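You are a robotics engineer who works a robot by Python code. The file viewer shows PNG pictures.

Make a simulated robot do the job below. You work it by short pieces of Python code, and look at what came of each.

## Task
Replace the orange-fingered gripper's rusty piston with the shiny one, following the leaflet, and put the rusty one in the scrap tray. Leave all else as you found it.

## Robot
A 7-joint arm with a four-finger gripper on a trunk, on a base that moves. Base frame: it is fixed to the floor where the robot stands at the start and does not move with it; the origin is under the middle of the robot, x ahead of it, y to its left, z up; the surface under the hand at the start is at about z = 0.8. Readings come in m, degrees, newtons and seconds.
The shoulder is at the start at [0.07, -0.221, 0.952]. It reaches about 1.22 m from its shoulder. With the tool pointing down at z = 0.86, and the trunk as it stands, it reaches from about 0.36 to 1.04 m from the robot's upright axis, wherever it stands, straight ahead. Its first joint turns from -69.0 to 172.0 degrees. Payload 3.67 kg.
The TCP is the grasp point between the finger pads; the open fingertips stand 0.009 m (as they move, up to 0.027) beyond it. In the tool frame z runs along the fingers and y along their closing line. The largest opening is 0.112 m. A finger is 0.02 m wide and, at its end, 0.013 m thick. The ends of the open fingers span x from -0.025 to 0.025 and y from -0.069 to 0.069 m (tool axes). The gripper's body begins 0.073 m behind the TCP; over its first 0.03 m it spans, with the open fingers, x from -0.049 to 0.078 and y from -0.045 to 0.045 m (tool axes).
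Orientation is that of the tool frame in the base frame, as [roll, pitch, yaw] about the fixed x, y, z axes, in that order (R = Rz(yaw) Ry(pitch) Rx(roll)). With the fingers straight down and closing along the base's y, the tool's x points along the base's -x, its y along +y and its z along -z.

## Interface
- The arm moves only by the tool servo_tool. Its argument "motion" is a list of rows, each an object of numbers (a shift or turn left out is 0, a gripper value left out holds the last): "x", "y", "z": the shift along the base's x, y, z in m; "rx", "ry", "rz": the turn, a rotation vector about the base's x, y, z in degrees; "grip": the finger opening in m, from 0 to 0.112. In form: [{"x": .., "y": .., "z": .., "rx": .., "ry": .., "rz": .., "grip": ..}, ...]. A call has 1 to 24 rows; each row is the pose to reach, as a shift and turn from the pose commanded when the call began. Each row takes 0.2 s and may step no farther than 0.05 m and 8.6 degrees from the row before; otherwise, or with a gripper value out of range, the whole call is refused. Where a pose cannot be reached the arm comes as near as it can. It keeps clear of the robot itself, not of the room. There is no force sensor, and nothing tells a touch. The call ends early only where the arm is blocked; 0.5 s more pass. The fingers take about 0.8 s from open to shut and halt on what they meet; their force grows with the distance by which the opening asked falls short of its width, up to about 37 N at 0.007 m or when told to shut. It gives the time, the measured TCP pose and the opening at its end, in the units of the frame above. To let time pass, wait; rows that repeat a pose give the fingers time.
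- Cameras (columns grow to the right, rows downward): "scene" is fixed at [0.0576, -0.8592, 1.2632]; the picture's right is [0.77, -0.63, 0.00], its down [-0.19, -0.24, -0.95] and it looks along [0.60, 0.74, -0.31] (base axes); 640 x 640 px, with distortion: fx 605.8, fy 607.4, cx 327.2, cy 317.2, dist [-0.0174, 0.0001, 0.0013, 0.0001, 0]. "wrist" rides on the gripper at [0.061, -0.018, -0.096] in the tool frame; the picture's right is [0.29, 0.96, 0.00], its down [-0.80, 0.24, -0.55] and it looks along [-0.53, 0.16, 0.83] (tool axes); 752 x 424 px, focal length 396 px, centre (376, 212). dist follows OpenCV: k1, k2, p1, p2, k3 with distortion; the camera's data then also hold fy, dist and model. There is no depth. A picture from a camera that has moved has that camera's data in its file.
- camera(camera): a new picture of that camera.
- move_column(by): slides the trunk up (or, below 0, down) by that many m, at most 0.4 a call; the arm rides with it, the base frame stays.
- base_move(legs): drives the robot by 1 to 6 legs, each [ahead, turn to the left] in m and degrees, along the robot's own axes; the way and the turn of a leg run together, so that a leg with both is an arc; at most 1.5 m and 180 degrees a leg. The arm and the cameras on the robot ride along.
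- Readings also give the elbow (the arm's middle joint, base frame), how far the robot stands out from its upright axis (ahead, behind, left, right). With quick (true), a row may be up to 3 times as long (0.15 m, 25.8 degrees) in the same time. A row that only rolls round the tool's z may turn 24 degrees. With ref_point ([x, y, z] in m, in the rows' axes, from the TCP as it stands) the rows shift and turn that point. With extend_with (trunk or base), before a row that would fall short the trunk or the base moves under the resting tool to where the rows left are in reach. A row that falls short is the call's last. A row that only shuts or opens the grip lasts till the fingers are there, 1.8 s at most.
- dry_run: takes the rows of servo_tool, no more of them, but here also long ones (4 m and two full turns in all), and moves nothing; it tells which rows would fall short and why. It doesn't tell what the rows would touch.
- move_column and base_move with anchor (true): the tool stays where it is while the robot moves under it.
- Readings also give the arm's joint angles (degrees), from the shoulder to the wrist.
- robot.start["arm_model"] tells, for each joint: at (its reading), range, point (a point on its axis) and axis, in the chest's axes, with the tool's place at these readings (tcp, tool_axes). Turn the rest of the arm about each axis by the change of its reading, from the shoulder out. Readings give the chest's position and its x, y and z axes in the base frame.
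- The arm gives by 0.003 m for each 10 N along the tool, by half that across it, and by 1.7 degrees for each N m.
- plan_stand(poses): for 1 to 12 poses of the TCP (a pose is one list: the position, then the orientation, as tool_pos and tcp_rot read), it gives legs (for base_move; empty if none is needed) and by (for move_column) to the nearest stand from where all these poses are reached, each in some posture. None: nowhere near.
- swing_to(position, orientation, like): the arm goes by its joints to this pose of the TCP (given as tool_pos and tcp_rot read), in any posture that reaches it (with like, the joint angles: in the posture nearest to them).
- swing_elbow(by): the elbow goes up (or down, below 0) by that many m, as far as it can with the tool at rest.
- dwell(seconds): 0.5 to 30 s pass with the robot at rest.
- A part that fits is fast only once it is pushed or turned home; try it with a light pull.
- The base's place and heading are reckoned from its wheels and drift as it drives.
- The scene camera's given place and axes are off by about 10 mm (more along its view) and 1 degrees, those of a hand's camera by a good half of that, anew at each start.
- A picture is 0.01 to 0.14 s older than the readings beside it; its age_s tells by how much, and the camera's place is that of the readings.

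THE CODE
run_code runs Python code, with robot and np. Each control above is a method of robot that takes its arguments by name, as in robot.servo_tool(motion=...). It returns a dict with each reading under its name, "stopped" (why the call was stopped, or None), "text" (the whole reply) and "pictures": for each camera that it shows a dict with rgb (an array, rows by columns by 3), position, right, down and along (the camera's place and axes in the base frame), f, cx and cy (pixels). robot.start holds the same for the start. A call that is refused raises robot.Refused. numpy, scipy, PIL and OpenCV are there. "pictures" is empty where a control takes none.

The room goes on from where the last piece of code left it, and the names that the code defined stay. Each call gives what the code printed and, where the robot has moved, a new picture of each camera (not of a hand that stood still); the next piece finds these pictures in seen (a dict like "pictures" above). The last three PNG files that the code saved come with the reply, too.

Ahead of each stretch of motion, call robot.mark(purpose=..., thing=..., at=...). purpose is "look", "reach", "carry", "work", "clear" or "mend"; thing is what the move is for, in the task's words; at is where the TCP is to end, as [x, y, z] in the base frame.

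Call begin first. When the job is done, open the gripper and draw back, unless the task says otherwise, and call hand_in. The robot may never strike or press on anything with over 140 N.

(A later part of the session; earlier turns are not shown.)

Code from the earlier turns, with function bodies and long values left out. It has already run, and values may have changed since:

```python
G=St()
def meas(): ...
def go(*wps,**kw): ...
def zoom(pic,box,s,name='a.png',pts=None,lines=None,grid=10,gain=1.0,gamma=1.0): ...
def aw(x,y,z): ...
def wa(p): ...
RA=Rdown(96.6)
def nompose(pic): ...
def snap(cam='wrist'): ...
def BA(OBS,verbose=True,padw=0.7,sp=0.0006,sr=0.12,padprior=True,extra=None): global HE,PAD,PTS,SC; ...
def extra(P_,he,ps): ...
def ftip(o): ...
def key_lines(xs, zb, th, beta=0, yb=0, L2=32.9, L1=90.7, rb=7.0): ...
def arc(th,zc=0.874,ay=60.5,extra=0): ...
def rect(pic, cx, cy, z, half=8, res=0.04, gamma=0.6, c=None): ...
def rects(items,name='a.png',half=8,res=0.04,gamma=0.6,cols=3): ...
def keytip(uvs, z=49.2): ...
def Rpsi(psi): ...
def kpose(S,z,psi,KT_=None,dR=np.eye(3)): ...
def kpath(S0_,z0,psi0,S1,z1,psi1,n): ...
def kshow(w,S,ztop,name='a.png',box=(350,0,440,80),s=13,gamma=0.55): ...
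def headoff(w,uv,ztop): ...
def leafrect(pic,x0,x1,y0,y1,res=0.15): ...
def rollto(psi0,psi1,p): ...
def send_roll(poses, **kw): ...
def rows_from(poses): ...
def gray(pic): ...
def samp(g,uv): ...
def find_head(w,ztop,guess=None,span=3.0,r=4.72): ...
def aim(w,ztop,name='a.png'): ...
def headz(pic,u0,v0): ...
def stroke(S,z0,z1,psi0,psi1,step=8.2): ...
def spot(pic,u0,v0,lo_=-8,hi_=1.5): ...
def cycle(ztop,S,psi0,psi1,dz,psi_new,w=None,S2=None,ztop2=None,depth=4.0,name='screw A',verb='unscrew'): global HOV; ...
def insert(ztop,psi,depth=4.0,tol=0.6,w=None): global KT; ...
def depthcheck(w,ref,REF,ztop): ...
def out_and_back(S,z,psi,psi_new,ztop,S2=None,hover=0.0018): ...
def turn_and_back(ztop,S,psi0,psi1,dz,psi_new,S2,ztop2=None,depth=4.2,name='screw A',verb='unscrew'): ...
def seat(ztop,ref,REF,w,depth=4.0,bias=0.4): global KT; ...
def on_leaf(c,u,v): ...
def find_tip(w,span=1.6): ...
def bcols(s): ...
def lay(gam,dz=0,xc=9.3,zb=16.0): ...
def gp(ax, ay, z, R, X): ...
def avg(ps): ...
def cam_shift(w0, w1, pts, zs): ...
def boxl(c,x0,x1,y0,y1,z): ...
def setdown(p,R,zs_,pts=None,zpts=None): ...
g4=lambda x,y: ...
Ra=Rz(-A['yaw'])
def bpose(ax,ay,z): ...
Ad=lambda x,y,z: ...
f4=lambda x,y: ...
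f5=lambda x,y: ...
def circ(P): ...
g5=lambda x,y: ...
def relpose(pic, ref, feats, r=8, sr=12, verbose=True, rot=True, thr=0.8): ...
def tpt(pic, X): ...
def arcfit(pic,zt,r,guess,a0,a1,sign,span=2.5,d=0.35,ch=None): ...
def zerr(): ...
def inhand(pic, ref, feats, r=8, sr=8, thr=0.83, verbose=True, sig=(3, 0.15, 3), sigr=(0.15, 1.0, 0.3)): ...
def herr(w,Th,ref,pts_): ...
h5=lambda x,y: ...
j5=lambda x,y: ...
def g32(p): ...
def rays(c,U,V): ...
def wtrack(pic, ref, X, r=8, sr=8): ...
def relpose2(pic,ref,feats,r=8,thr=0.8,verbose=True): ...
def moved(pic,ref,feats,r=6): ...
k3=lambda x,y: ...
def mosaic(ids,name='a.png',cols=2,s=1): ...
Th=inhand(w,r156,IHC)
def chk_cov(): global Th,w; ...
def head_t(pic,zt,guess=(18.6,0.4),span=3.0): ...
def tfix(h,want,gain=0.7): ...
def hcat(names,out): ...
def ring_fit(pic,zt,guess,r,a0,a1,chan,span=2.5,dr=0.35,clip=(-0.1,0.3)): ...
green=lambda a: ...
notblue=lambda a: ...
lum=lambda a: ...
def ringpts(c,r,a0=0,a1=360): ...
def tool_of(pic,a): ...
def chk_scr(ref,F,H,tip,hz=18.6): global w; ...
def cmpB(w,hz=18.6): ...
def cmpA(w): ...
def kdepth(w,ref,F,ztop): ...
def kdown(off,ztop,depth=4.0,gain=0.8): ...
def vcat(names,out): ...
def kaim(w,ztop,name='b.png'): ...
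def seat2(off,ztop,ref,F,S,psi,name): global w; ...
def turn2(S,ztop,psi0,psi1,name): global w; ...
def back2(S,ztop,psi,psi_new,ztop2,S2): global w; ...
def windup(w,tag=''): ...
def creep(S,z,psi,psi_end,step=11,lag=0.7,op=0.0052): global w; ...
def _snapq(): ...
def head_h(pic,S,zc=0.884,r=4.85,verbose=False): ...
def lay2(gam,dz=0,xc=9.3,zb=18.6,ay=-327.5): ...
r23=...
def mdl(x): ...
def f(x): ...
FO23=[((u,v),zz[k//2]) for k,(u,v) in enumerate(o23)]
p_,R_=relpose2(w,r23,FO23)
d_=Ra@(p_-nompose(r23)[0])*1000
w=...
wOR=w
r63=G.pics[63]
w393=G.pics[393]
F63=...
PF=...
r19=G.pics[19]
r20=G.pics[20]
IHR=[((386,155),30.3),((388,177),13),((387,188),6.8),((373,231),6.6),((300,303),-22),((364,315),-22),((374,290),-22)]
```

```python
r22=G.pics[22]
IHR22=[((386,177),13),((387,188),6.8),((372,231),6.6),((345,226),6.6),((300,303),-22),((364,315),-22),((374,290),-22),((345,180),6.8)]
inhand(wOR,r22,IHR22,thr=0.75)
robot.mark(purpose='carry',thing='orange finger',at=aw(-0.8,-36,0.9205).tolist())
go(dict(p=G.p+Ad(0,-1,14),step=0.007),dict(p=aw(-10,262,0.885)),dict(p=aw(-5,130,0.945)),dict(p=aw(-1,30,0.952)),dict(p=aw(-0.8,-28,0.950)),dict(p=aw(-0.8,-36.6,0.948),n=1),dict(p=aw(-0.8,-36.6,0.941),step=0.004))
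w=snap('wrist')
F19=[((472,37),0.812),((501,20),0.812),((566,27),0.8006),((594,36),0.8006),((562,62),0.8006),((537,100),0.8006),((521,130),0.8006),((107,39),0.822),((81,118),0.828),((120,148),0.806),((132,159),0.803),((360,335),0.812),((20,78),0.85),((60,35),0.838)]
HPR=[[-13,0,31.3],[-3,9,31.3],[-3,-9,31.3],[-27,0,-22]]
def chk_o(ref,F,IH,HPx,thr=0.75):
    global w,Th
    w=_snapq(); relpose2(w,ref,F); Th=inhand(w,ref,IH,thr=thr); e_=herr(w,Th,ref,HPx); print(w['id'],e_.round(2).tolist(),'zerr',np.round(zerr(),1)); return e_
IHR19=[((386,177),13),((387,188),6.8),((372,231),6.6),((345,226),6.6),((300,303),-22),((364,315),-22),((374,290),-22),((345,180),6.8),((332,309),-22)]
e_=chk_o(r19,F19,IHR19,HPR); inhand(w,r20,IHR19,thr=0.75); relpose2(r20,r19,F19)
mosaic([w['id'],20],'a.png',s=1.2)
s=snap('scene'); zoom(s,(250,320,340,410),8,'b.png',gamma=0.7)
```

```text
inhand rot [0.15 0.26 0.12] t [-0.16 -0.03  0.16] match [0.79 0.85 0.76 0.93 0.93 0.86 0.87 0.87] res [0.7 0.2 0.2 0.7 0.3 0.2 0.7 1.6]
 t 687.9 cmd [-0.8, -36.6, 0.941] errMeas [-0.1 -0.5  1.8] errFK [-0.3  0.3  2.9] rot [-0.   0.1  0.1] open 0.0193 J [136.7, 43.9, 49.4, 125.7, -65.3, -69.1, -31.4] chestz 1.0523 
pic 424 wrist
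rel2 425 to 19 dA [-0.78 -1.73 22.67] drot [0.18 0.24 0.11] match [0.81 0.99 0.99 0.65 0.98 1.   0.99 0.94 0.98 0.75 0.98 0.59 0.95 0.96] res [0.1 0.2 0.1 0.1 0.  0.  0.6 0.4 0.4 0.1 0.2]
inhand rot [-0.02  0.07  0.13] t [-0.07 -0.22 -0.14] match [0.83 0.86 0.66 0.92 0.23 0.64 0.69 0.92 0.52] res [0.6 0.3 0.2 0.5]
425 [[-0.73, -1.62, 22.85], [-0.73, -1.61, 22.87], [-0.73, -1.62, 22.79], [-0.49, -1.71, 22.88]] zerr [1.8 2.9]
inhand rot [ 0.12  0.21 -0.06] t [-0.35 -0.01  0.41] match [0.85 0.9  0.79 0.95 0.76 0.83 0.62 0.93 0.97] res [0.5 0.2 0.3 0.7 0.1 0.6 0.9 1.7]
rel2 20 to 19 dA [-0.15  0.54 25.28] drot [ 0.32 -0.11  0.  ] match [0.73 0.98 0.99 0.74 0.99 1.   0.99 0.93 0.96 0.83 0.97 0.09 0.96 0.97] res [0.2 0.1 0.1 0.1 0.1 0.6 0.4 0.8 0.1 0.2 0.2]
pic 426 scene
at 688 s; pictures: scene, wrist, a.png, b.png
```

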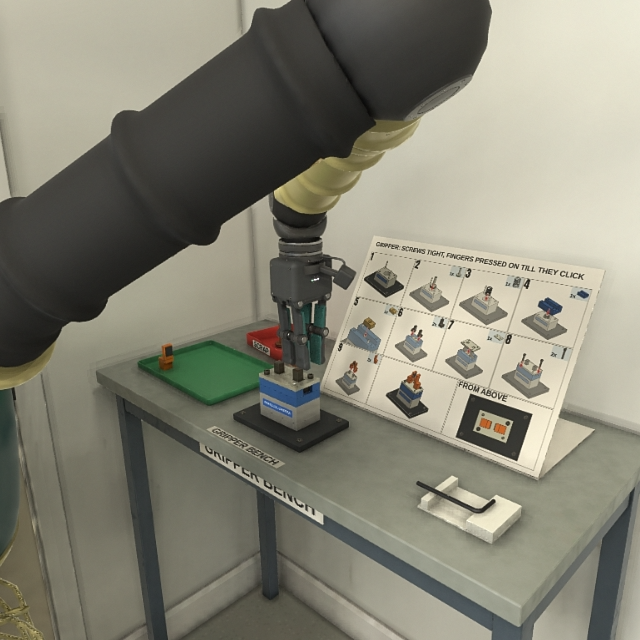

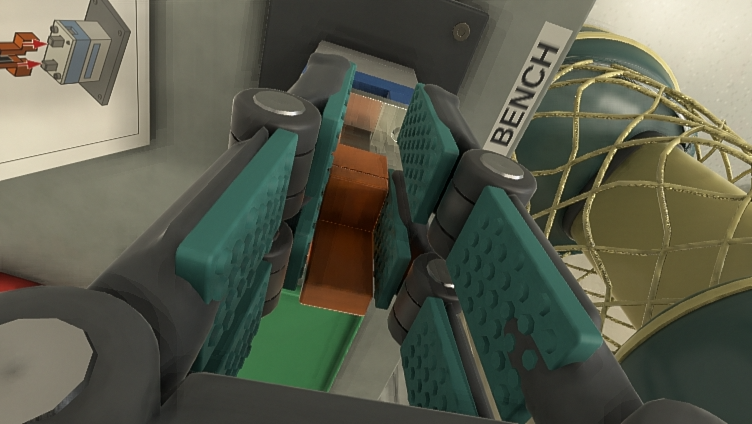

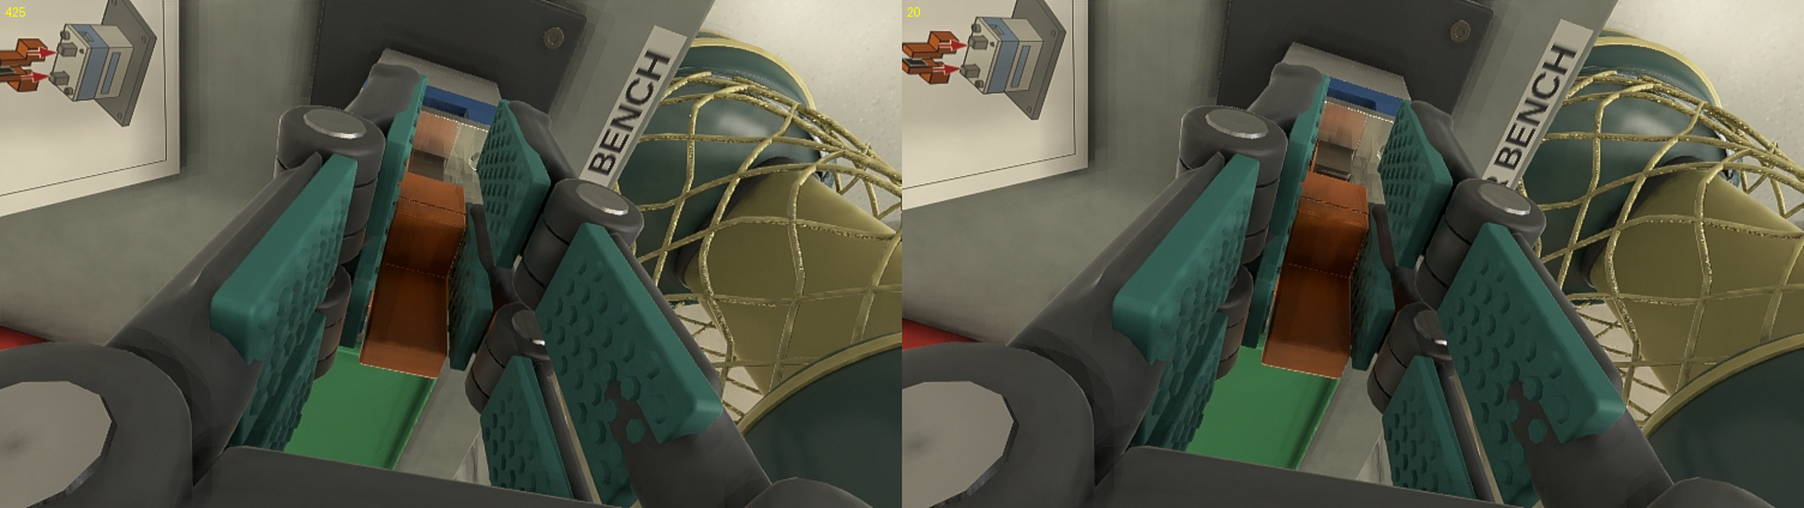

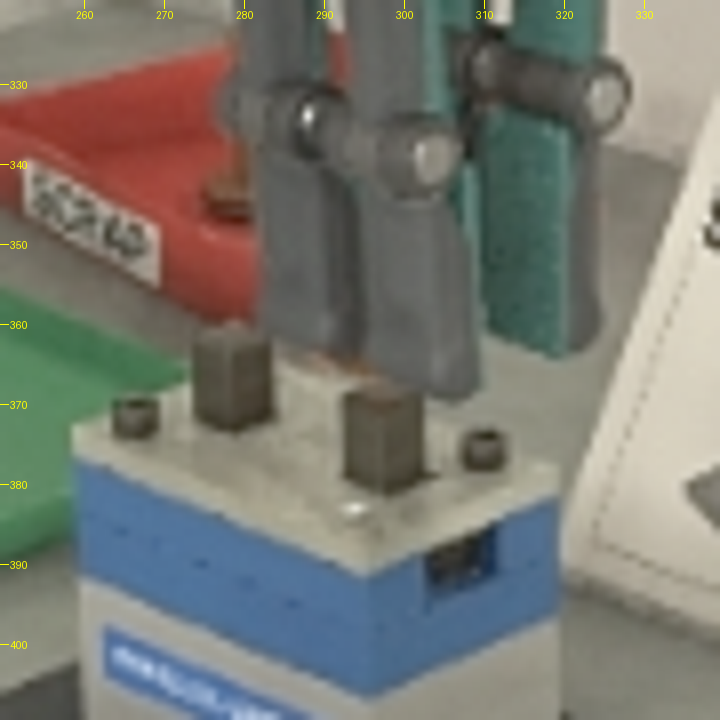

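```python
go(dict(p=G.p+Ad(0.6,1.2,-5),n=2))
e_=chk_o(r19,F19,IHR19,HPR)
if np.abs(e_[0,:2]-[0.1,0]).max()<0.55:
    go(dict(p=G.p+Ad(0.5*(0.1-e_[0,0]),-0.5*e_[0,1],-7),step=0.0016))
    e_=chk_o(r19,F19,IHR19,HPR)
mosaic([w['id'],19],'a.png',s=1.2)
```

```text
t 688.6 cmd [-0.2, -35.4, 0.936] errMeas [ 0.7  0.9 -0.2] errFK [-0.5  0.3  0.9] rot [-0.1  0.2  0.2] open 0.0193 J [136.2, 43.6, 49.1, 125.8, -65.8, -68.5, -31.2] chestz 1.0524 
rel2 427 to 19 dA [ 0.12 -0.1  16.53] drot [0.04 0.24 0.1 ] match [0.82 0.98 0.99 0.69 0.99 1.   0.99 0.92 0.98 0.79 0.98 0.9  0.98 0.98] res [0.1 0.2 0.1 0.  0.1 0.1 0.5 0.3 0.2 0.2 0.  0.2]
inhand rot [-0.   -0.19  0.06] t [ 0.07 -0.23 -0.23] match [0.83 0.86 0.64 0.93 0.19 0.69 0.68 0.95 0.5 ] res [0.8 0.5 0.2 0.5]
427 [[0.19, -0.03, 16.76], [0.2, -0.03, 16.76], [0.2, -0.02, 16.68], [0.41, -0.24, 16.82]] zerr [-0.2  0.9]
 t 689.8 cmd [-0.2465, -35.3874, 0.929] errMeas [-0.4  0.2  1.7] errFK [-1.5  0.8  1.5] rot [0.1 0.2 0.2] open 0.0193 J [135.9, 43.5, 48.7, 126.1, -66.3, -67.8, -30.9] chestz 1.0523 
rel2 428 to 19 dA [-0.35  0.26 10.52] drot [0.12 0.2  0.11] match [0.81 0.98 0.99 0.77 0.99 0.99 0.98 0.96 0.99 0.89 0.99 0.92 0.97 0.97] res [0.1 0.1 0.1 0.  0.1 0.1 0.2 0.2 0.1 0.2 0.3 0.1 0.1]
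inhand rot [-0.02 -0.01  0.18] t [ 0.05 -0.24 -0.27] match [0.84 0.88 0.63 0.92 0.22 0.55 0.7  0.96 0.57] res [0.6 0.2 0.2 0.4]
428 [[-0.26, 0.28, 10.81], [-0.27, 0.29, 10.82], [-0.27, 0.26, 10.75], [-0.03, 0.16, 10.84]] zerr [1.7 1.5]
at 690 s; pictures: scene, wrist, a.png
```

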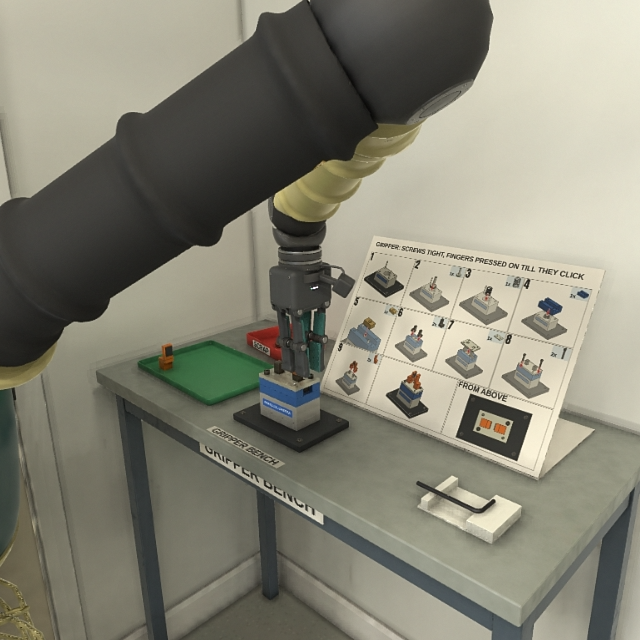

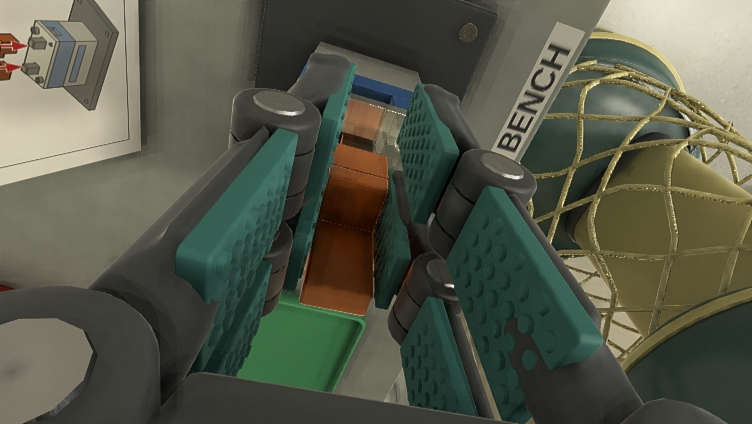

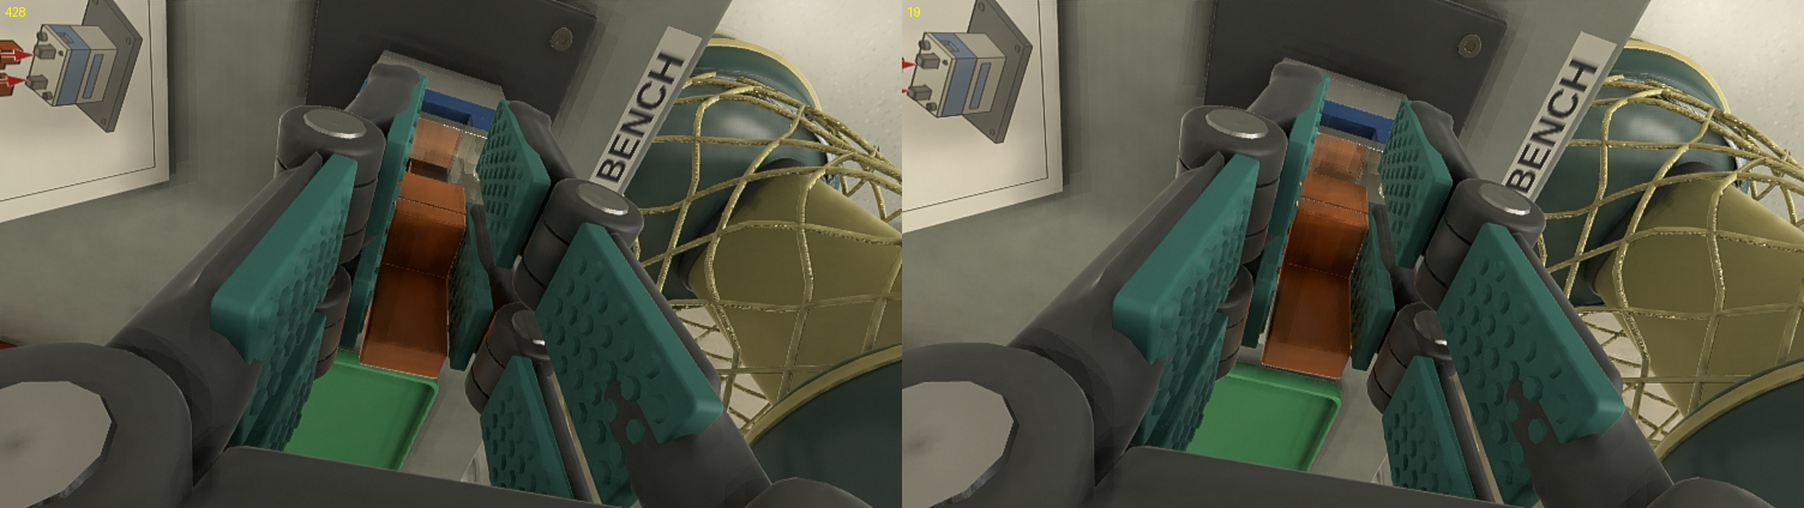

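```python
robot.mark(purpose='work',thing='orange finger: press on till it clicks',at=aw(0,-35.5,0.9165).tolist())
go(dict(p=aw(-0.1,-35.5,0.9185),step=0.002))
e_=chk_o(r19,F19,IHR19,HPR)
mosaic([w['id'],19],'a.png',s=1.2)
```

```text
t 691.1 cmd [-0.1, -35.5, 0.9185] errMeas [-1.3  1.5  1.7] errFK [-0.6  1.9  3.4] rot [ 0.1 -0.1  0.1] open 0.0193 J [135.4, 43.2, 48.2, 126.3, -67.2, -66.8, -30.3] chestz 1.0524 
rel2 429 to 19 dA [0.13 0.85 1.34] drot [0.08 0.15 0.07] match [0.83 0.99 0.99 0.89 0.99 0.99 0.99 0.98 1.   0.92 0.98 0.97 0.99 0.99] res [0.  0.1 0.2 0.7 0.1 0.1 0.1 0.1 0.1 0.1 0.  0.1 0.1 0. ]
inhand rot [ 0.37 -0.31 -0.12] t [-0.04  0.02  0.06] match [0.87 0.91 0.75 0.96 0.69 0.85 0.66 0.97 0.85] res [0.8 0.2 0.4 0.7 0.1 0.9 0.5]
429 [[0.25, 1.14, 1.32], [0.29, 1.11, 1.21], [0.29, 1.17, 1.28], [0.0, 0.77, 1.41]] zerr [1.7 3.4]
at 691 s; pictures: scene, wrist, a.png
```

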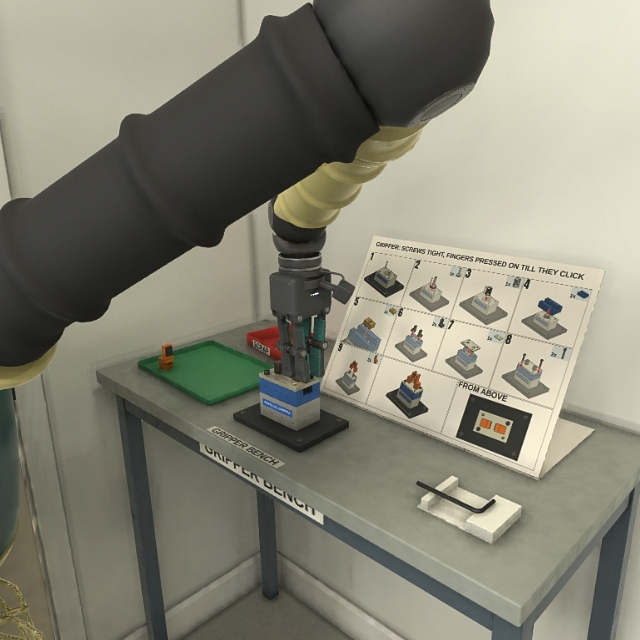

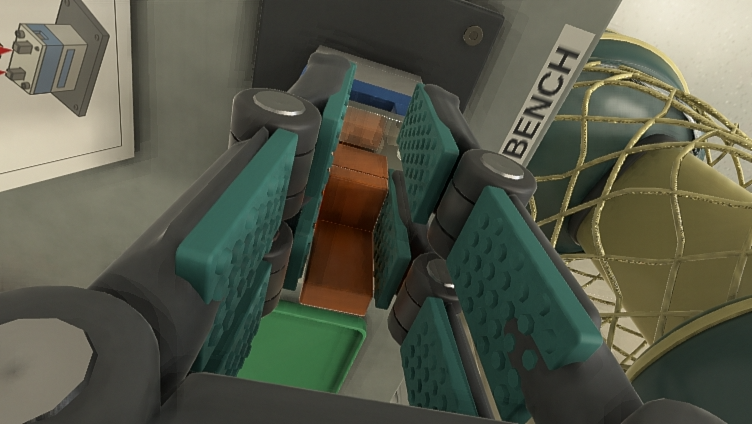

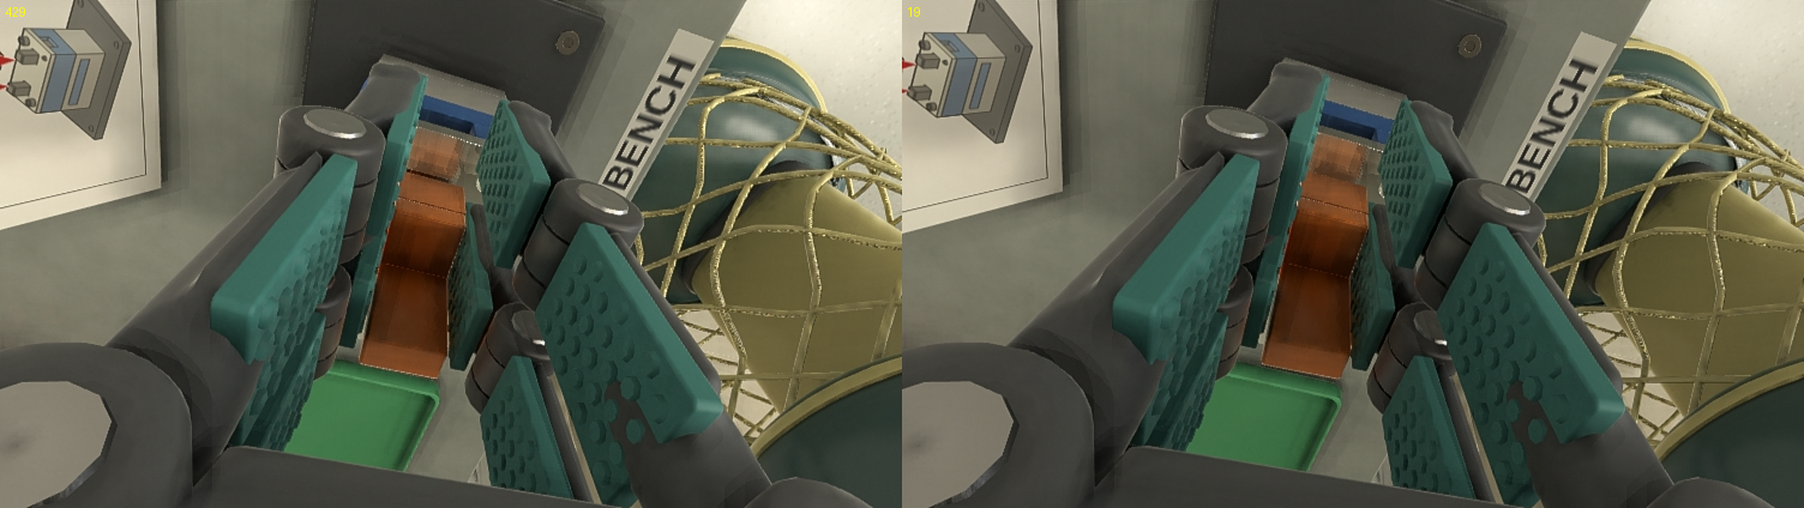

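```python
go(dict(p=aw(-0.1,-36.2,0.915),step=0.0018))
e_=chk_o(r19,F19,IHR19,HPR)
mosaic([w['id'],19],'a.png',s=1.2)
```

```text
t 691.6 cmd [-0.1, -36.2, 0.915] errMeas [0.2 1.  5. ] errFK [-0.1  1.8  5.7] rot [0.1 0.1 0.3] open 0.0193 J [135.3, 43.2, 48.1, 126.2, -67.2, -66.8, -30.6] chestz 1.0525 
rel2 430 to 19 dA [0.74 0.47 0.4 ] drot [0.13 0.25 0.1 ] match [0.77 0.99 0.99 0.98 0.99 0.99 0.98 0.97 0.99 0.81 0.99 0.97 0.99 0.99] res [0.1 0.  0.1 0.  0.  0.  0.1 0.1 0.1 0.  0.1 0.  0. ]
inhand rot [ 0.28 -0.8  -0.08] t [ 0.04  0.02 -0.03] match [0.87 0.92 0.74 0.95 0.73 0.88 0.68 0.96 0.88] res [0.5 0.1 0.8 0.  1.  1.3]
430 [[0.75, 1.02, 0.46], [0.78, 1.0, 0.3], [0.78, 1.05, 0.31], [0.68, 0.15, 0.68]] zerr [5.  5.7]
at 692 s; pictures: scene, wrist, a.png
```

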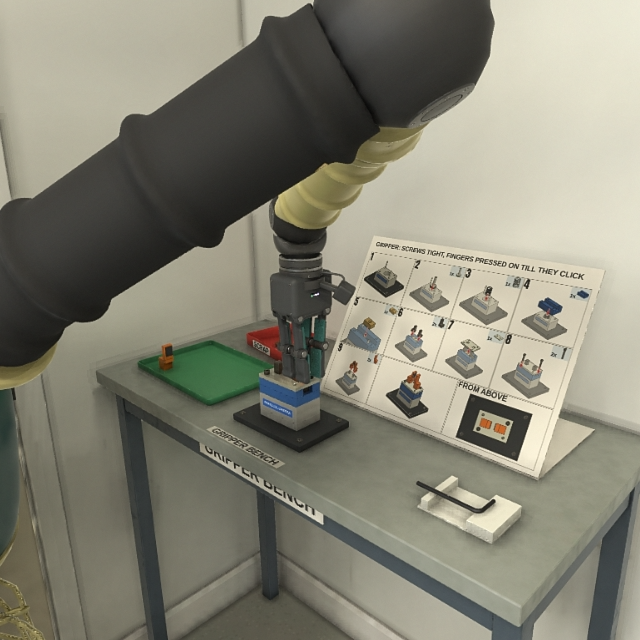

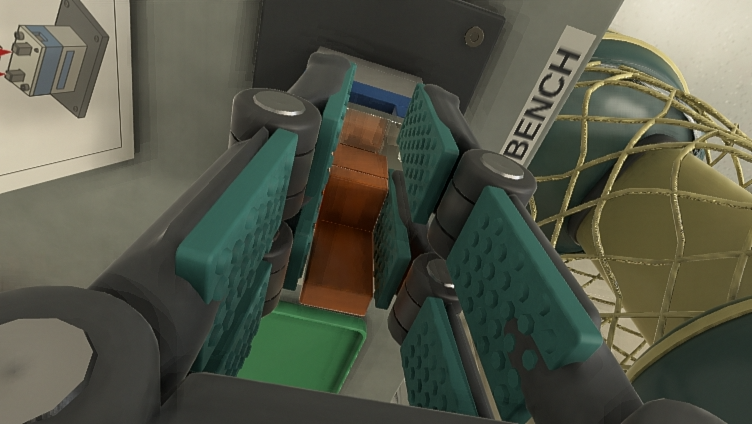

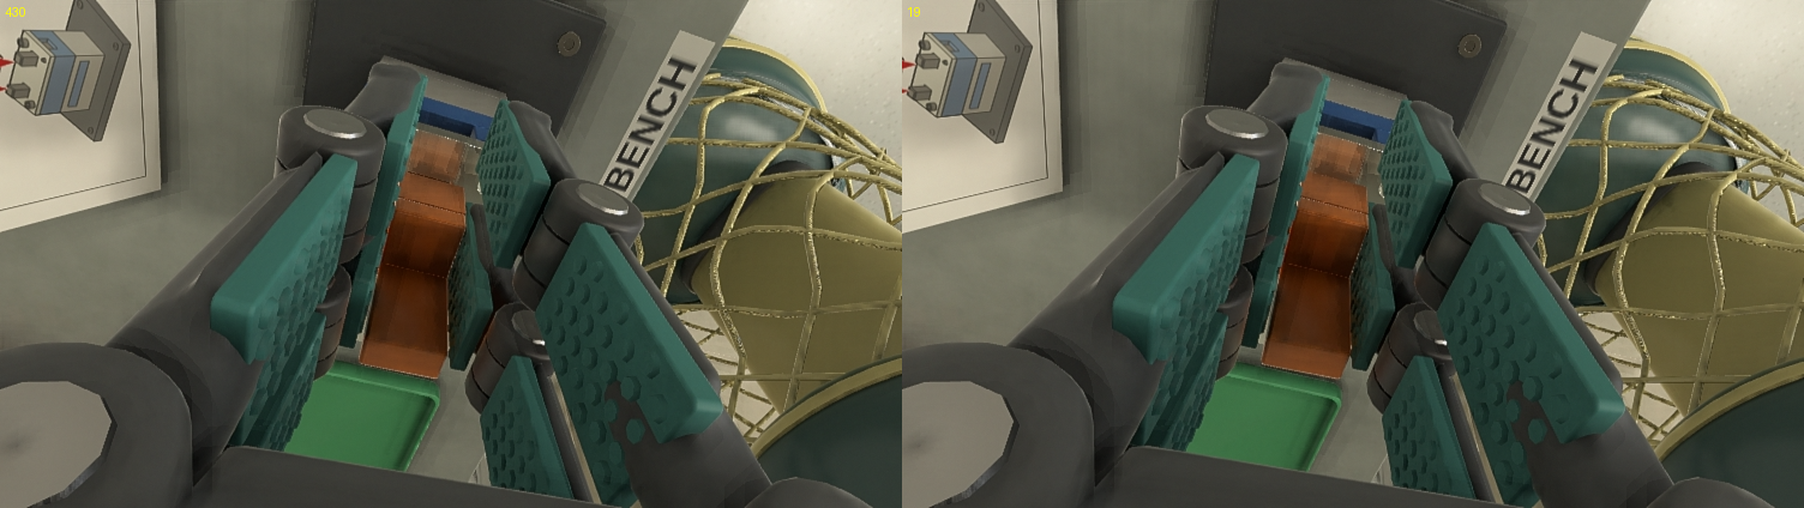

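```python
go(dict(p=aw(-0.4,-36.6,0.9115),step=0.0018))
e_=chk_o(r19,F19,IHR19,HPR)
zoom(w,(300,100,420,330),4,'t1.png',grid=20,gamma=0.7); zoom(G.pics[430],(300,100,420,330),4,'t2.png',grid=20,gamma=0.7); zoom(r19,(300,100,420,330),4,'t3.png',grid=20,gamma=0.7); hcat(['t1.png','t2.png','t3.png'],'a.png')
```

```text
t 692.2 cmd [-0.4, -36.6, 0.9115] errMeas [0.5 1.3 8.5] errFK [1.1 1.7 8.8] rot [0.1 0.  0.1] open 0.0193 J [135.3, 43.2, 48.0, 126.1, -67.2, -66.7, -30.6] chestz 1.0514 
rel2 431 to 19 dA [0.51 0.41 0.36] drot [0.19 0.17 0.09] match [0.79 0.99 0.99 0.98 0.99 0.99 0.98 0.97 0.99 0.87 0.99 0.98 0.99 0.99] res [0.1 0.  0.  0.1 0.  0.1 0.1 0.  0.1 0.  0.  0.1 0.1]
inhand rot [ 0.5   0.05 -0.17] t [-0.04  0.02 -0.04] match [0.87 0.91 0.75 0.95 0.69 0.86 0.67 0.96 0.89] res [0.9 0.1 0.3 0.7 0.3 0.7 6.2]
431 [[0.7, 0.53, 0.46], [0.74, 0.49, 0.39], [0.74, 0.57, 0.49], [0.33, 0.4, 0.49]] zerr [8.5 8.8]
at 692 s; pictures: scene, wrist, a.png
```

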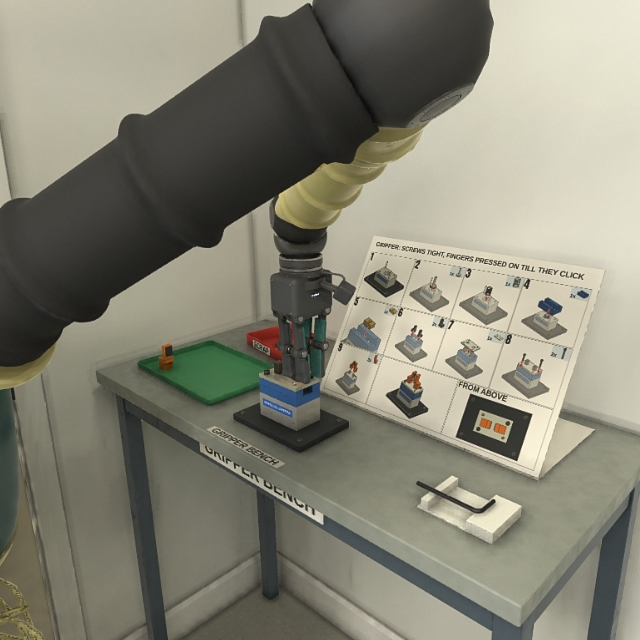

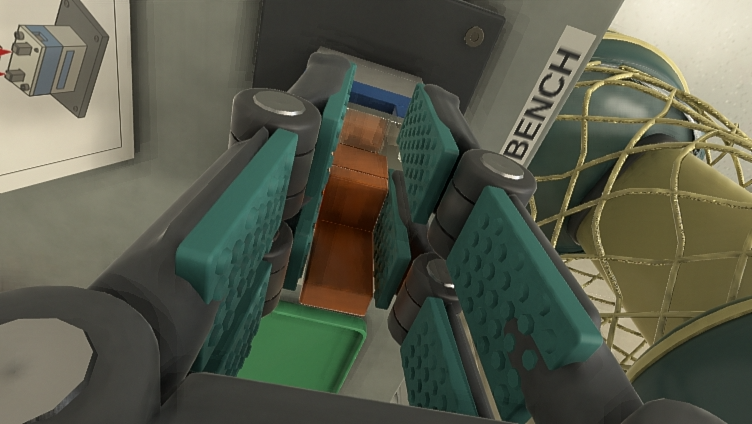

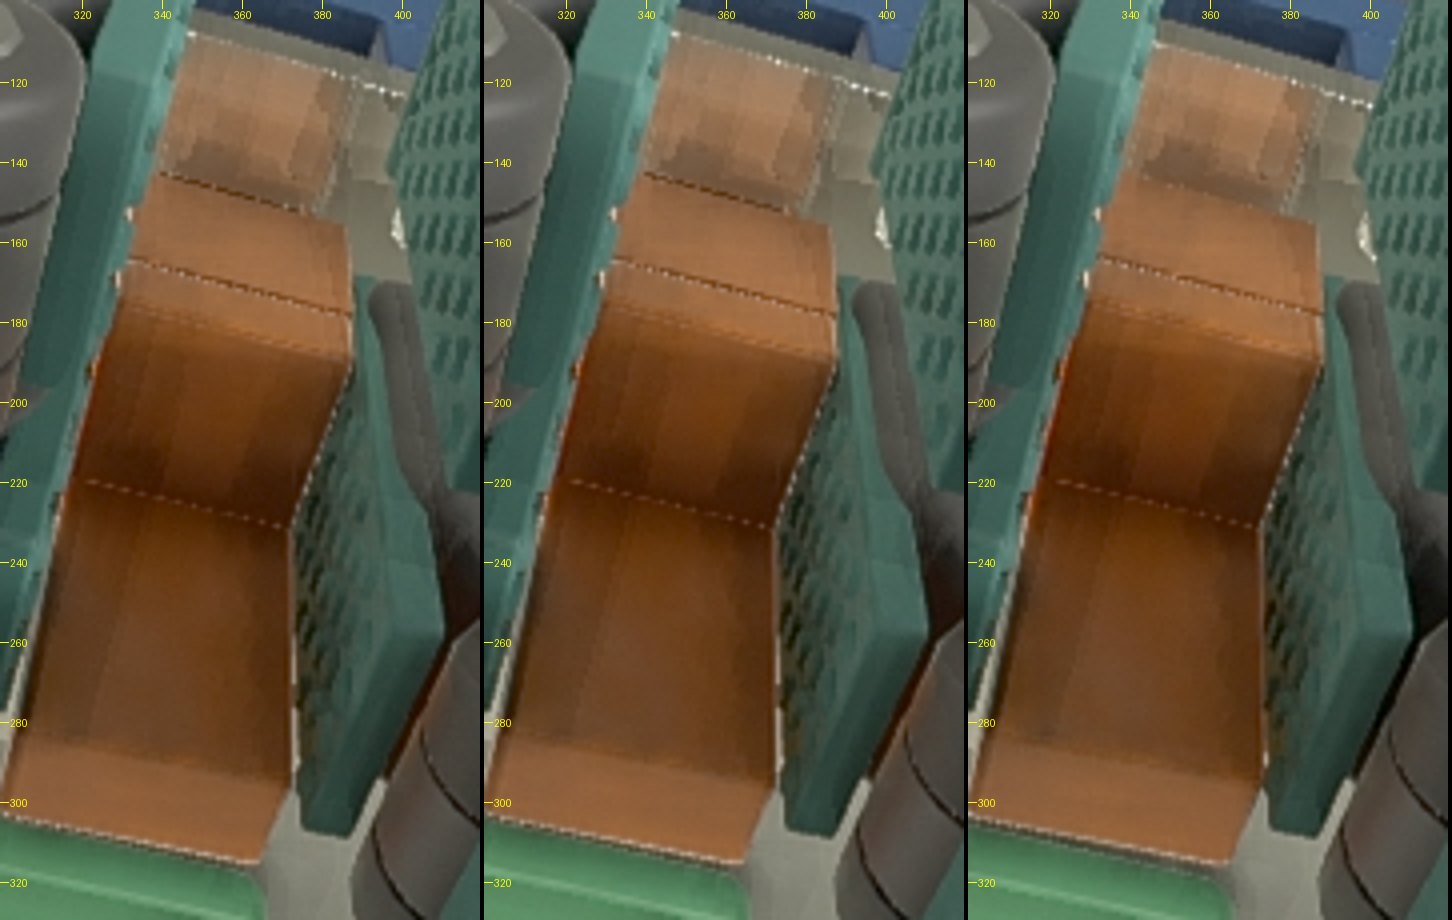

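```python
robot.mark(purpose='work',thing='orange finger: check with a light pull',at=aw(-0.2,-36.0,0.9232).tolist())
go(dict(p=aw(-0.2,-36.0,0.919),n=2),dict(p=aw(-0.2,-36.0,0.9232),n=3))
e_=chk_o(r19,F19,IHR19,HPR)
```

```text
t 693.5 cmd [-0.2, -36.0, 0.9232] errMeas [0.9 2.  0.5] errFK [0.8 1.7 1.5] rot [-0.   0.   0.1] open 0.0193 J [135.3, 43.3, 48.6, 126.0, -67.0, -67.4, -30.5] chestz 1.0531 
rel2 432 to 19 dA [1.22 0.82 5.29] drot [0.05 0.24 0.13] match [0.73 0.99 0.99 0.83 0.99 0.99 0.98 0.95 0.98 0.84 0.99 0.96 0.98 0.99] res [0.1 0.  1.7 0.  0.1 0.1 0.3 0.1 0.1 0.1 0.2 0.1 0. ]
inhand rot [-0.02  0.07  0.12] t [ 0.16 -0.27 -0.48] match [0.84 0.87 0.68 0.95 0.27 0.57 0.64 0.96 0.64] res [0.6 0.2 0.2 0.6]
432 [[1.32, 0.63, 5.79], [1.32, 0.63, 5.83], [1.32, 0.64, 5.75], [1.56, 0.66, 5.78]] zerr [0.5 1.5]
at 694 s; pictures: scene, wrist
```

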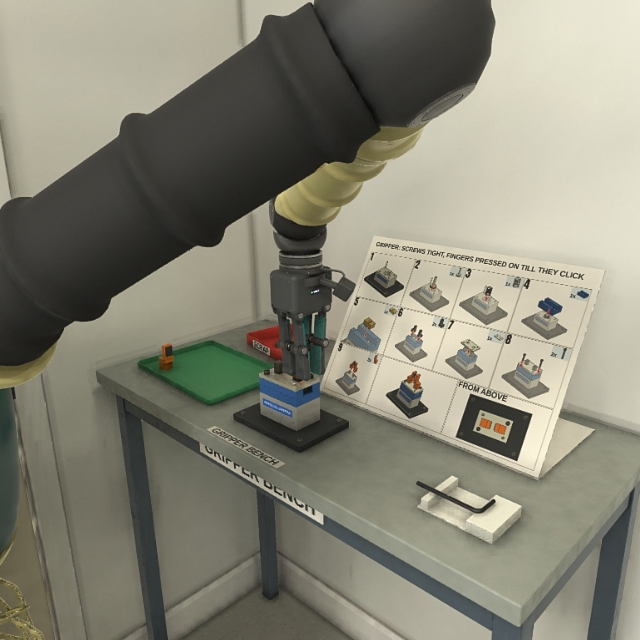

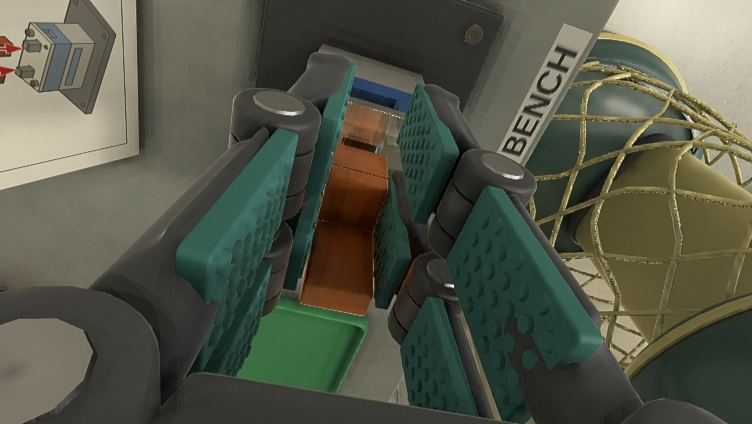

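```python
robot.mark(purpose='work',thing='orange finger: lift clear and press home again',at=aw(-0.5,-36.0,0.912).tolist())
go(dict(p=aw(-0.8,-36.2,0.937),step=0.005))
e_=chk_o(r19,F19,IHR19,HPR)
go(dict(p=G.p+Ad(0.6*(0.15-e_[0,0]),0.6*(0.2-e_[0,1]),-2),n=1),dict(p=G.p+Ad(0.6*(0.15-e_[0,0]),0.6*(0.2-e_[0,1]),-9),step=0.0018))
e_=chk_o(r19,F19,IHR19,HPR)
```

```text
t 694.5 cmd [-0.8, -36.2, 0.937] errMeas [-0.2  0.1 -0.9] errFK [-0.7  1.3  0.7] rot [0.  0.1 0.2] open 0.0193 J [136.4, 43.6, 49.0, 125.9, -65.7, -68.4, -31.2] chestz 1.053 
rel2 433 to 19 dA [-0.81 -0.5  18.13] drot [0.12 0.16 0.1 ] match [0.77 0.98 0.99 0.67 0.99 1.   0.99 0.88 0.98 0.83 0.98 0.82 0.97 0.97] res [0.2 0.1 0.1 0.1 0.1 0.4 0.2 0.9 0.1 1.4 0.1 0.2]
inhand rot [-0.02 -0.03  0.13] t [-0.03 -0.23 -0.14] match [0.83 0.86 0.65 0.92 0.24 0.64 0.71 0.95 0.51] res [0.6 0.2 0.2 0.5]
433 [[-0.71, -0.39, 18.3], [-0.72, -0.38, 18.3], [-0.72, -0.39, 18.24], [-0.54, -0.53, 18.33]] zerr [-0.9  0.7]
 t 695.7 cmd [-0.2832, -35.848, 0.928] errMeas [0.4 0.6 1.1] errFK [0.1 1.5 0.5] rot [0.  0.1 0.2] open 0.0193 J [135.8, 43.3, 48.5, 126.0, -66.5, -67.5, -30.8] chestz 1.053 
rel2 434 to 19 dA [0.43 0.3  9.31] drot [0.11 0.21 0.11] match [0.78 0.98 0.99 0.81 0.99 0.99 0.99 0.96 0.99 0.85 0.99 0.97 0.98 0.98] res [0.1 0.1 1.5 0.  0.1 0.  0.3 0.2 0.3 0.  0.2 0.1 0.1]
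inhand rot [-0.01 -0.33  0.01] t [ 0.1  -0.24 -0.21] match [0.83 0.87 0.67 0.93 0.18 0.53 0.67 0.96 0.53] res [0.8 0.7 0.2 0.5]
434 [[0.52, 0.47, 9.53], [0.54, 0.46, 9.49], [0.54, 0.49, 9.42], [0.71, 0.06, 9.64]] zerr [1.1 0.5]
at 696 s; pictures: scene, wrist
```

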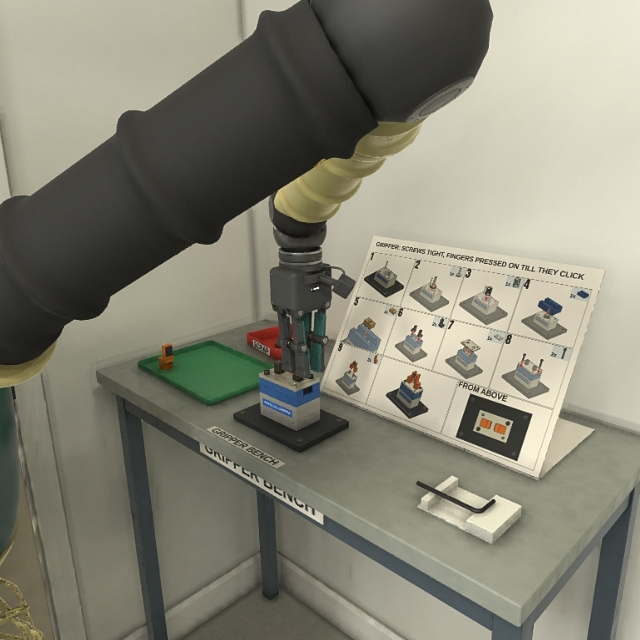

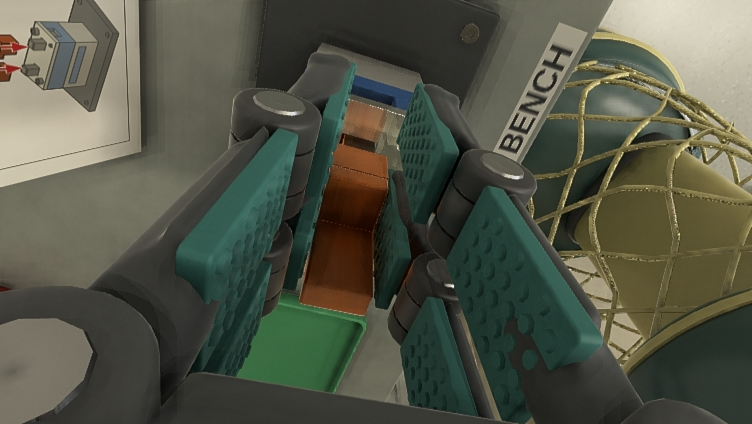

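```python
print(wa(G.p), G.last.get('time') if isinstance(G.last,dict) else None)
print(r19, F19, IHR19, HPR)
print(max(G.pics.keys()) if isinstance(G.pics,dict) else len(G.pics))
```

```text
[ -0.2832 -35.848    0.928 ] None
{'position': array([ 0.6026, -0.2225,  1.0154]), 'right': array([-0.918 , -0.3965, -0.0035]), 'down': array([-0.3323,  0.7643,  0.5527]), 'along': array([-0.2165,  0.5086, -0.8333]), 'f': 395.6, 'cx': 376.0, 'cy': 212.0, 'age_s': 0.039, 'rgb': array([[[199, 192, 169],
        [198, 191, 167],
        [199, 191, 167],
        ...,
        [224, 219, 200],
        [222, 218, 199],
        [223, 218, 200]],

       [[198, 190, 168],
        [199, 191, 168],
        [198, 190, 166],
        ...,
        [223, 218, 199],
        [224, 218, 199],
        [222, 217, 198]],

       [[199, 191, 168],
        [199, 191, 168],
        [198, 190, 167],
        ...,
        [223, 217, 198],
        [224, 218, 199],
        [222, 217, 197]],

       ...,

       [[126, 121, 107],
        [126, 120, 106],
        [126, 120, 106],
        ...,
        [ 50,  59,  53],
        [ 50,  59,  52],
        [ 49,  58,  51]],

       [[126, 121, 107],
        [126, 121, 106],
        [126, 121, 106],
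        ...,
        [ 49,  58,  51],
        [ 50,  59,  52],
        [ 50,  58,  51]],

       [[125, 120, 106],
        [125, 121, 106],
        [125, 120, 105],
        ...,
        [ 50,  60,  52],
        [ 50,  59,  51],
        [ 50,  58,  51]]], shape=(424, 752, 3), dtype=uint8), 'tp': array([ 0.576 , -0.1635,  0.9194]), 'tR': array([[ 0.1167, -0.9932,  0.0035],
       [-0.9932, -0.1167,  0.0004],
       [ 0.    , -0.0035, -1.    ]]), 'open': 0.0192, 'cam': 'wrist', 'cp': array([ 0.5772, -0.1608,  0.919 ]), 'cR': array([[ 0.1149, -0.9934,  0.    ],
       [-0.9934, -0.1149,  0.    ],
       [ 0.    ,  0.    , -1.    ]]), 'id': 19, 'np': array([ 0.5763, -0.1629,  0.9195]), 'nR': array([[ 0.1162, -0.9932,  0.0031],
       [-0.9932, -0.1162, -0.0001],
       [ 0.0005, -0.0031, -1.    ]])} [((472, 37), 0.812), ((501, 20), 0.812), ((566, 27), 0.8006), ((594, 36), 0.8006), ((562, 62), 0.8006), ((537, 100), 0.8006), ((521, 130), 0.8006), ((107, 39), 0.822), ((81, 118), 0.828), ((120, 148), 0.806), ((132, 159), 0.803), ((360, 335), 0.812), ((20, 78), 0.85), ((60, 35), 0.838)] [((386, 177), 13), ((387, 188), 6.8), ((372, 231), 6.6), ((345, 226), 6.6), ((300, 303), -22), ((364, 315), -22), ((374, 290), -22), ((345, 180), 6.8), ((332, 309), -22)] [[-13, 0, 31.3], [-3, 9, 31.3], [-3, -9, 31.3], [-27, 0, -22]]
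435
at 696 s; pictures: none, as the robot has not moved
```

```python
robot.mark(purpose='work',thing='right orange finger: press it home till it clicks',at=list(aw(-0.5,-36.3,0.9115)))
go(dict(p=aw(-0.5,-36.3,0.920),R=RA,step=0.0018),dict(p=aw(-0.5,-36.3,0.9115),R=RA,step=0.0018))
e=chk_o(r19,F19,IHR19,HPR)
```

```text
t 697.9 cmd [-0.5, -36.3, 0.9115] errMeas [-0.1  1.   8.3] errFK [1.  1.9 8. ] rot [0.1 0.1 0.1] open 0.0193 J [134.9, 43.3, 48.4, 126.1, -67.4, -67.0, -30.4] chestz 1.0514 
rel2 435 to 19 dA [0.63 0.34 0.36] drot [0.12 0.19 0.09] match [0.87 0.99 0.99 0.99 0.98 1.   0.97 0.97 0.99 0.88 0.99 0.98 0.98 0.97] res [0.  0.1 0.1 0.1 0.  0.1 0.1 0.1 0.1 0.1 0.  0.  0.1 0. ]
inhand rot [ 0.15 -1.29  0.05] t [ 0.27 -0.08 -0.32] match [0.86 0.92 0.74 0.95 0.75 0.88 0.69 0.96 0.91] res [0.4 0.1 0.6 0.7 0.1 0.9 6.6]
435 [[0.67, 0.96, 0.69], [0.68, 0.96, 0.45], [0.68, 0.97, 0.43], [0.71, -0.36, 1.02]] zerr [8.3 8. ]
at 698 s; pictures: scene, wrist
```

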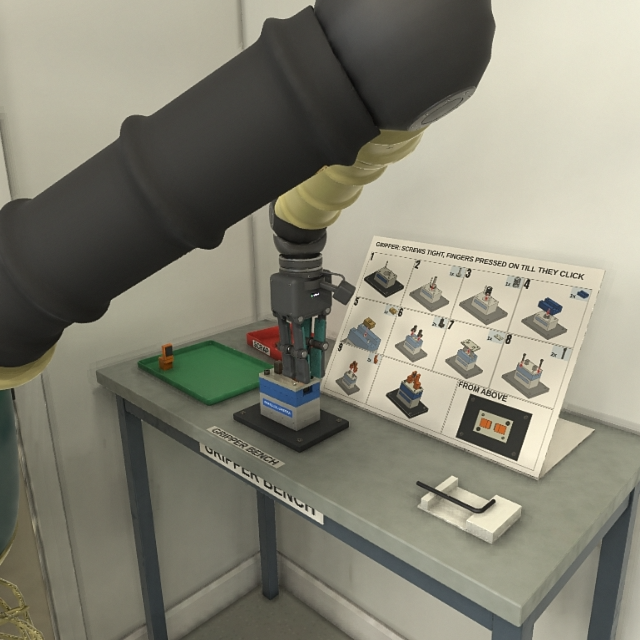

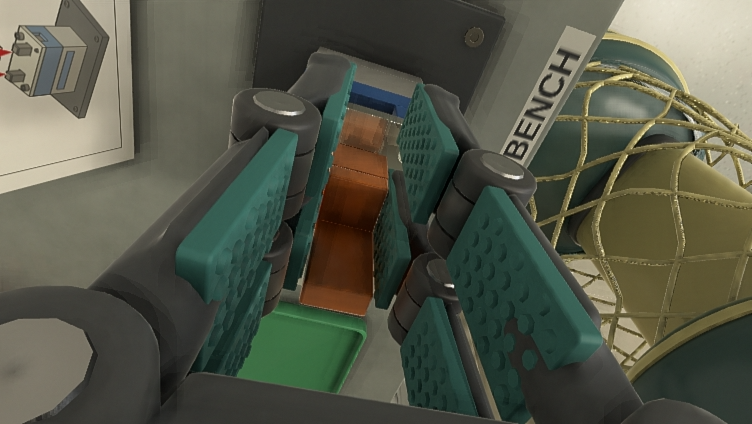

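```python
zoom(r19,(310,60,430,200),6,'a.png',gamma=0.7); zoom(w,(310,60,430,200),6,'b.png',gamma=0.7); hcat(['a.png','b.png'],'c.png')
```

```text
at 698 s; pictures: c.png
```

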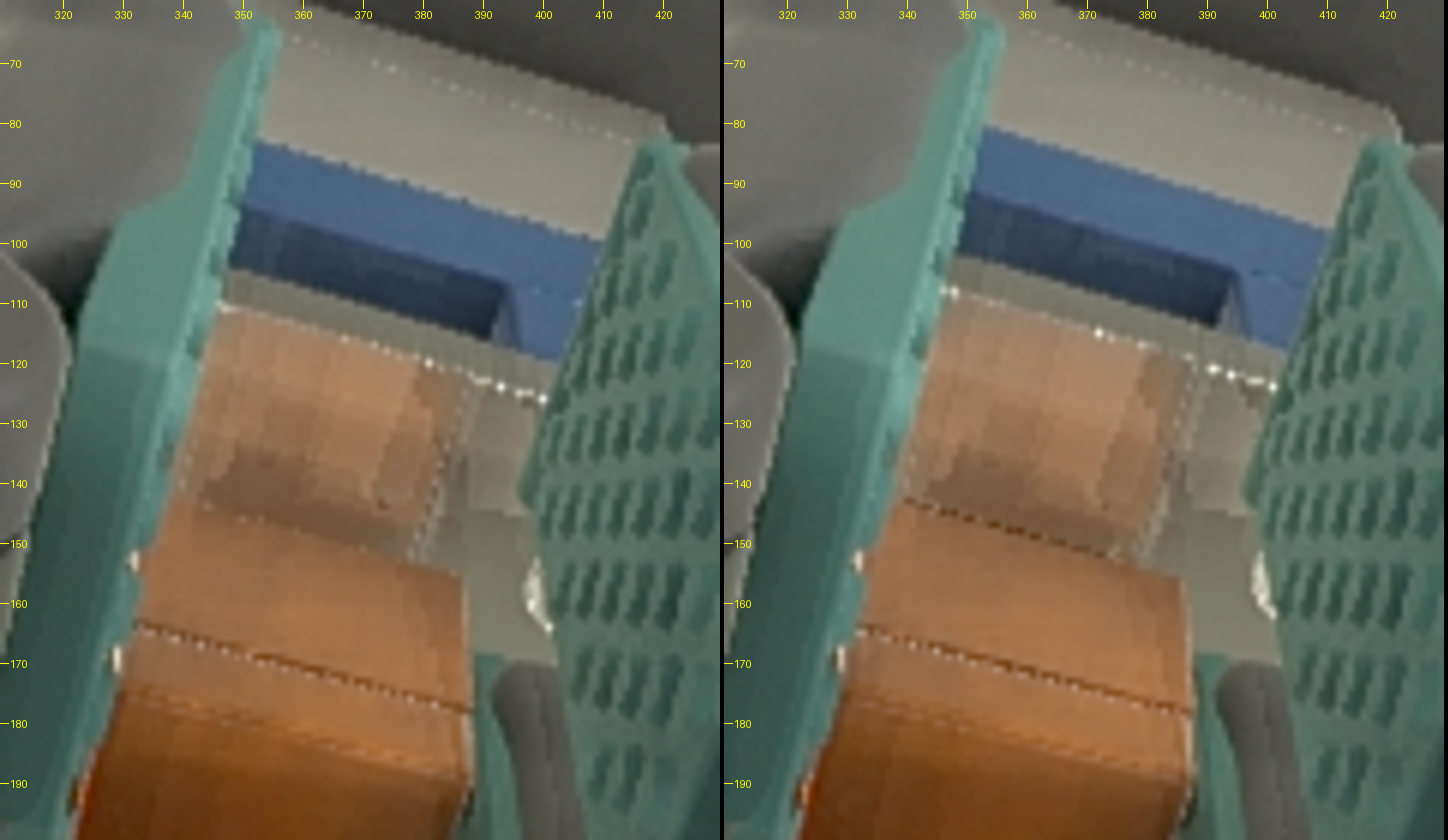

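```python
w435=w
go(dict(p=aw(-0.7,-36.6,0.907),R=RA,step=0.0023))
e=chk_o(r19,F19,IHR19,HPR)
zoom(w435,(320,100,410,190),8,'a.png',gamma=0.7); zoom(w,(320,100,410,190),8,'b.png',gamma=0.7); hcat(['a.png','b.png'],'c.png')
```

```text
t 698.5 cmd [-0.7, -36.6, 0.907] errMeas [-0.1  1.3 12.7] errFK [ 1.1  1.9 12.5] rot [ 0.2 -0.1  0.2] open 0.0193 J [135.0, 43.4, 48.3, 126.2, -67.5, -66.8, -30.5] chestz 1.0515 
rel2 436 to 19 dA [0.61 0.35 0.3 ] drot [0.28 0.07 0.09] match [0.64 0.98 0.99 0.97 0.99 0.99 0.99 0.99 1.   0.97 0.99 0.98 0.99 0.99] res [0.1 0.  0.1 0.  0.  0.  0.1 0.  0.1 0.  0.  0.  0. ]
inhand rot [ 0.16 -0.45  0.18] t [ 0.03 -0.19 -0.27] match [0.86 0.9  0.78 0.92 0.69 0.88 0.66 0.96 0.85] res [0.4 0.3 0.3 1.  0.6 2.  5.3]
436 [[0.83, 0.75, 0.63], [0.82, 0.77, 0.49], [0.82, 0.74, 0.51], [0.77, 0.08, 0.8]] zerr [12.7 12.5]
at 699 s; pictures: scene, wrist, c.png
```

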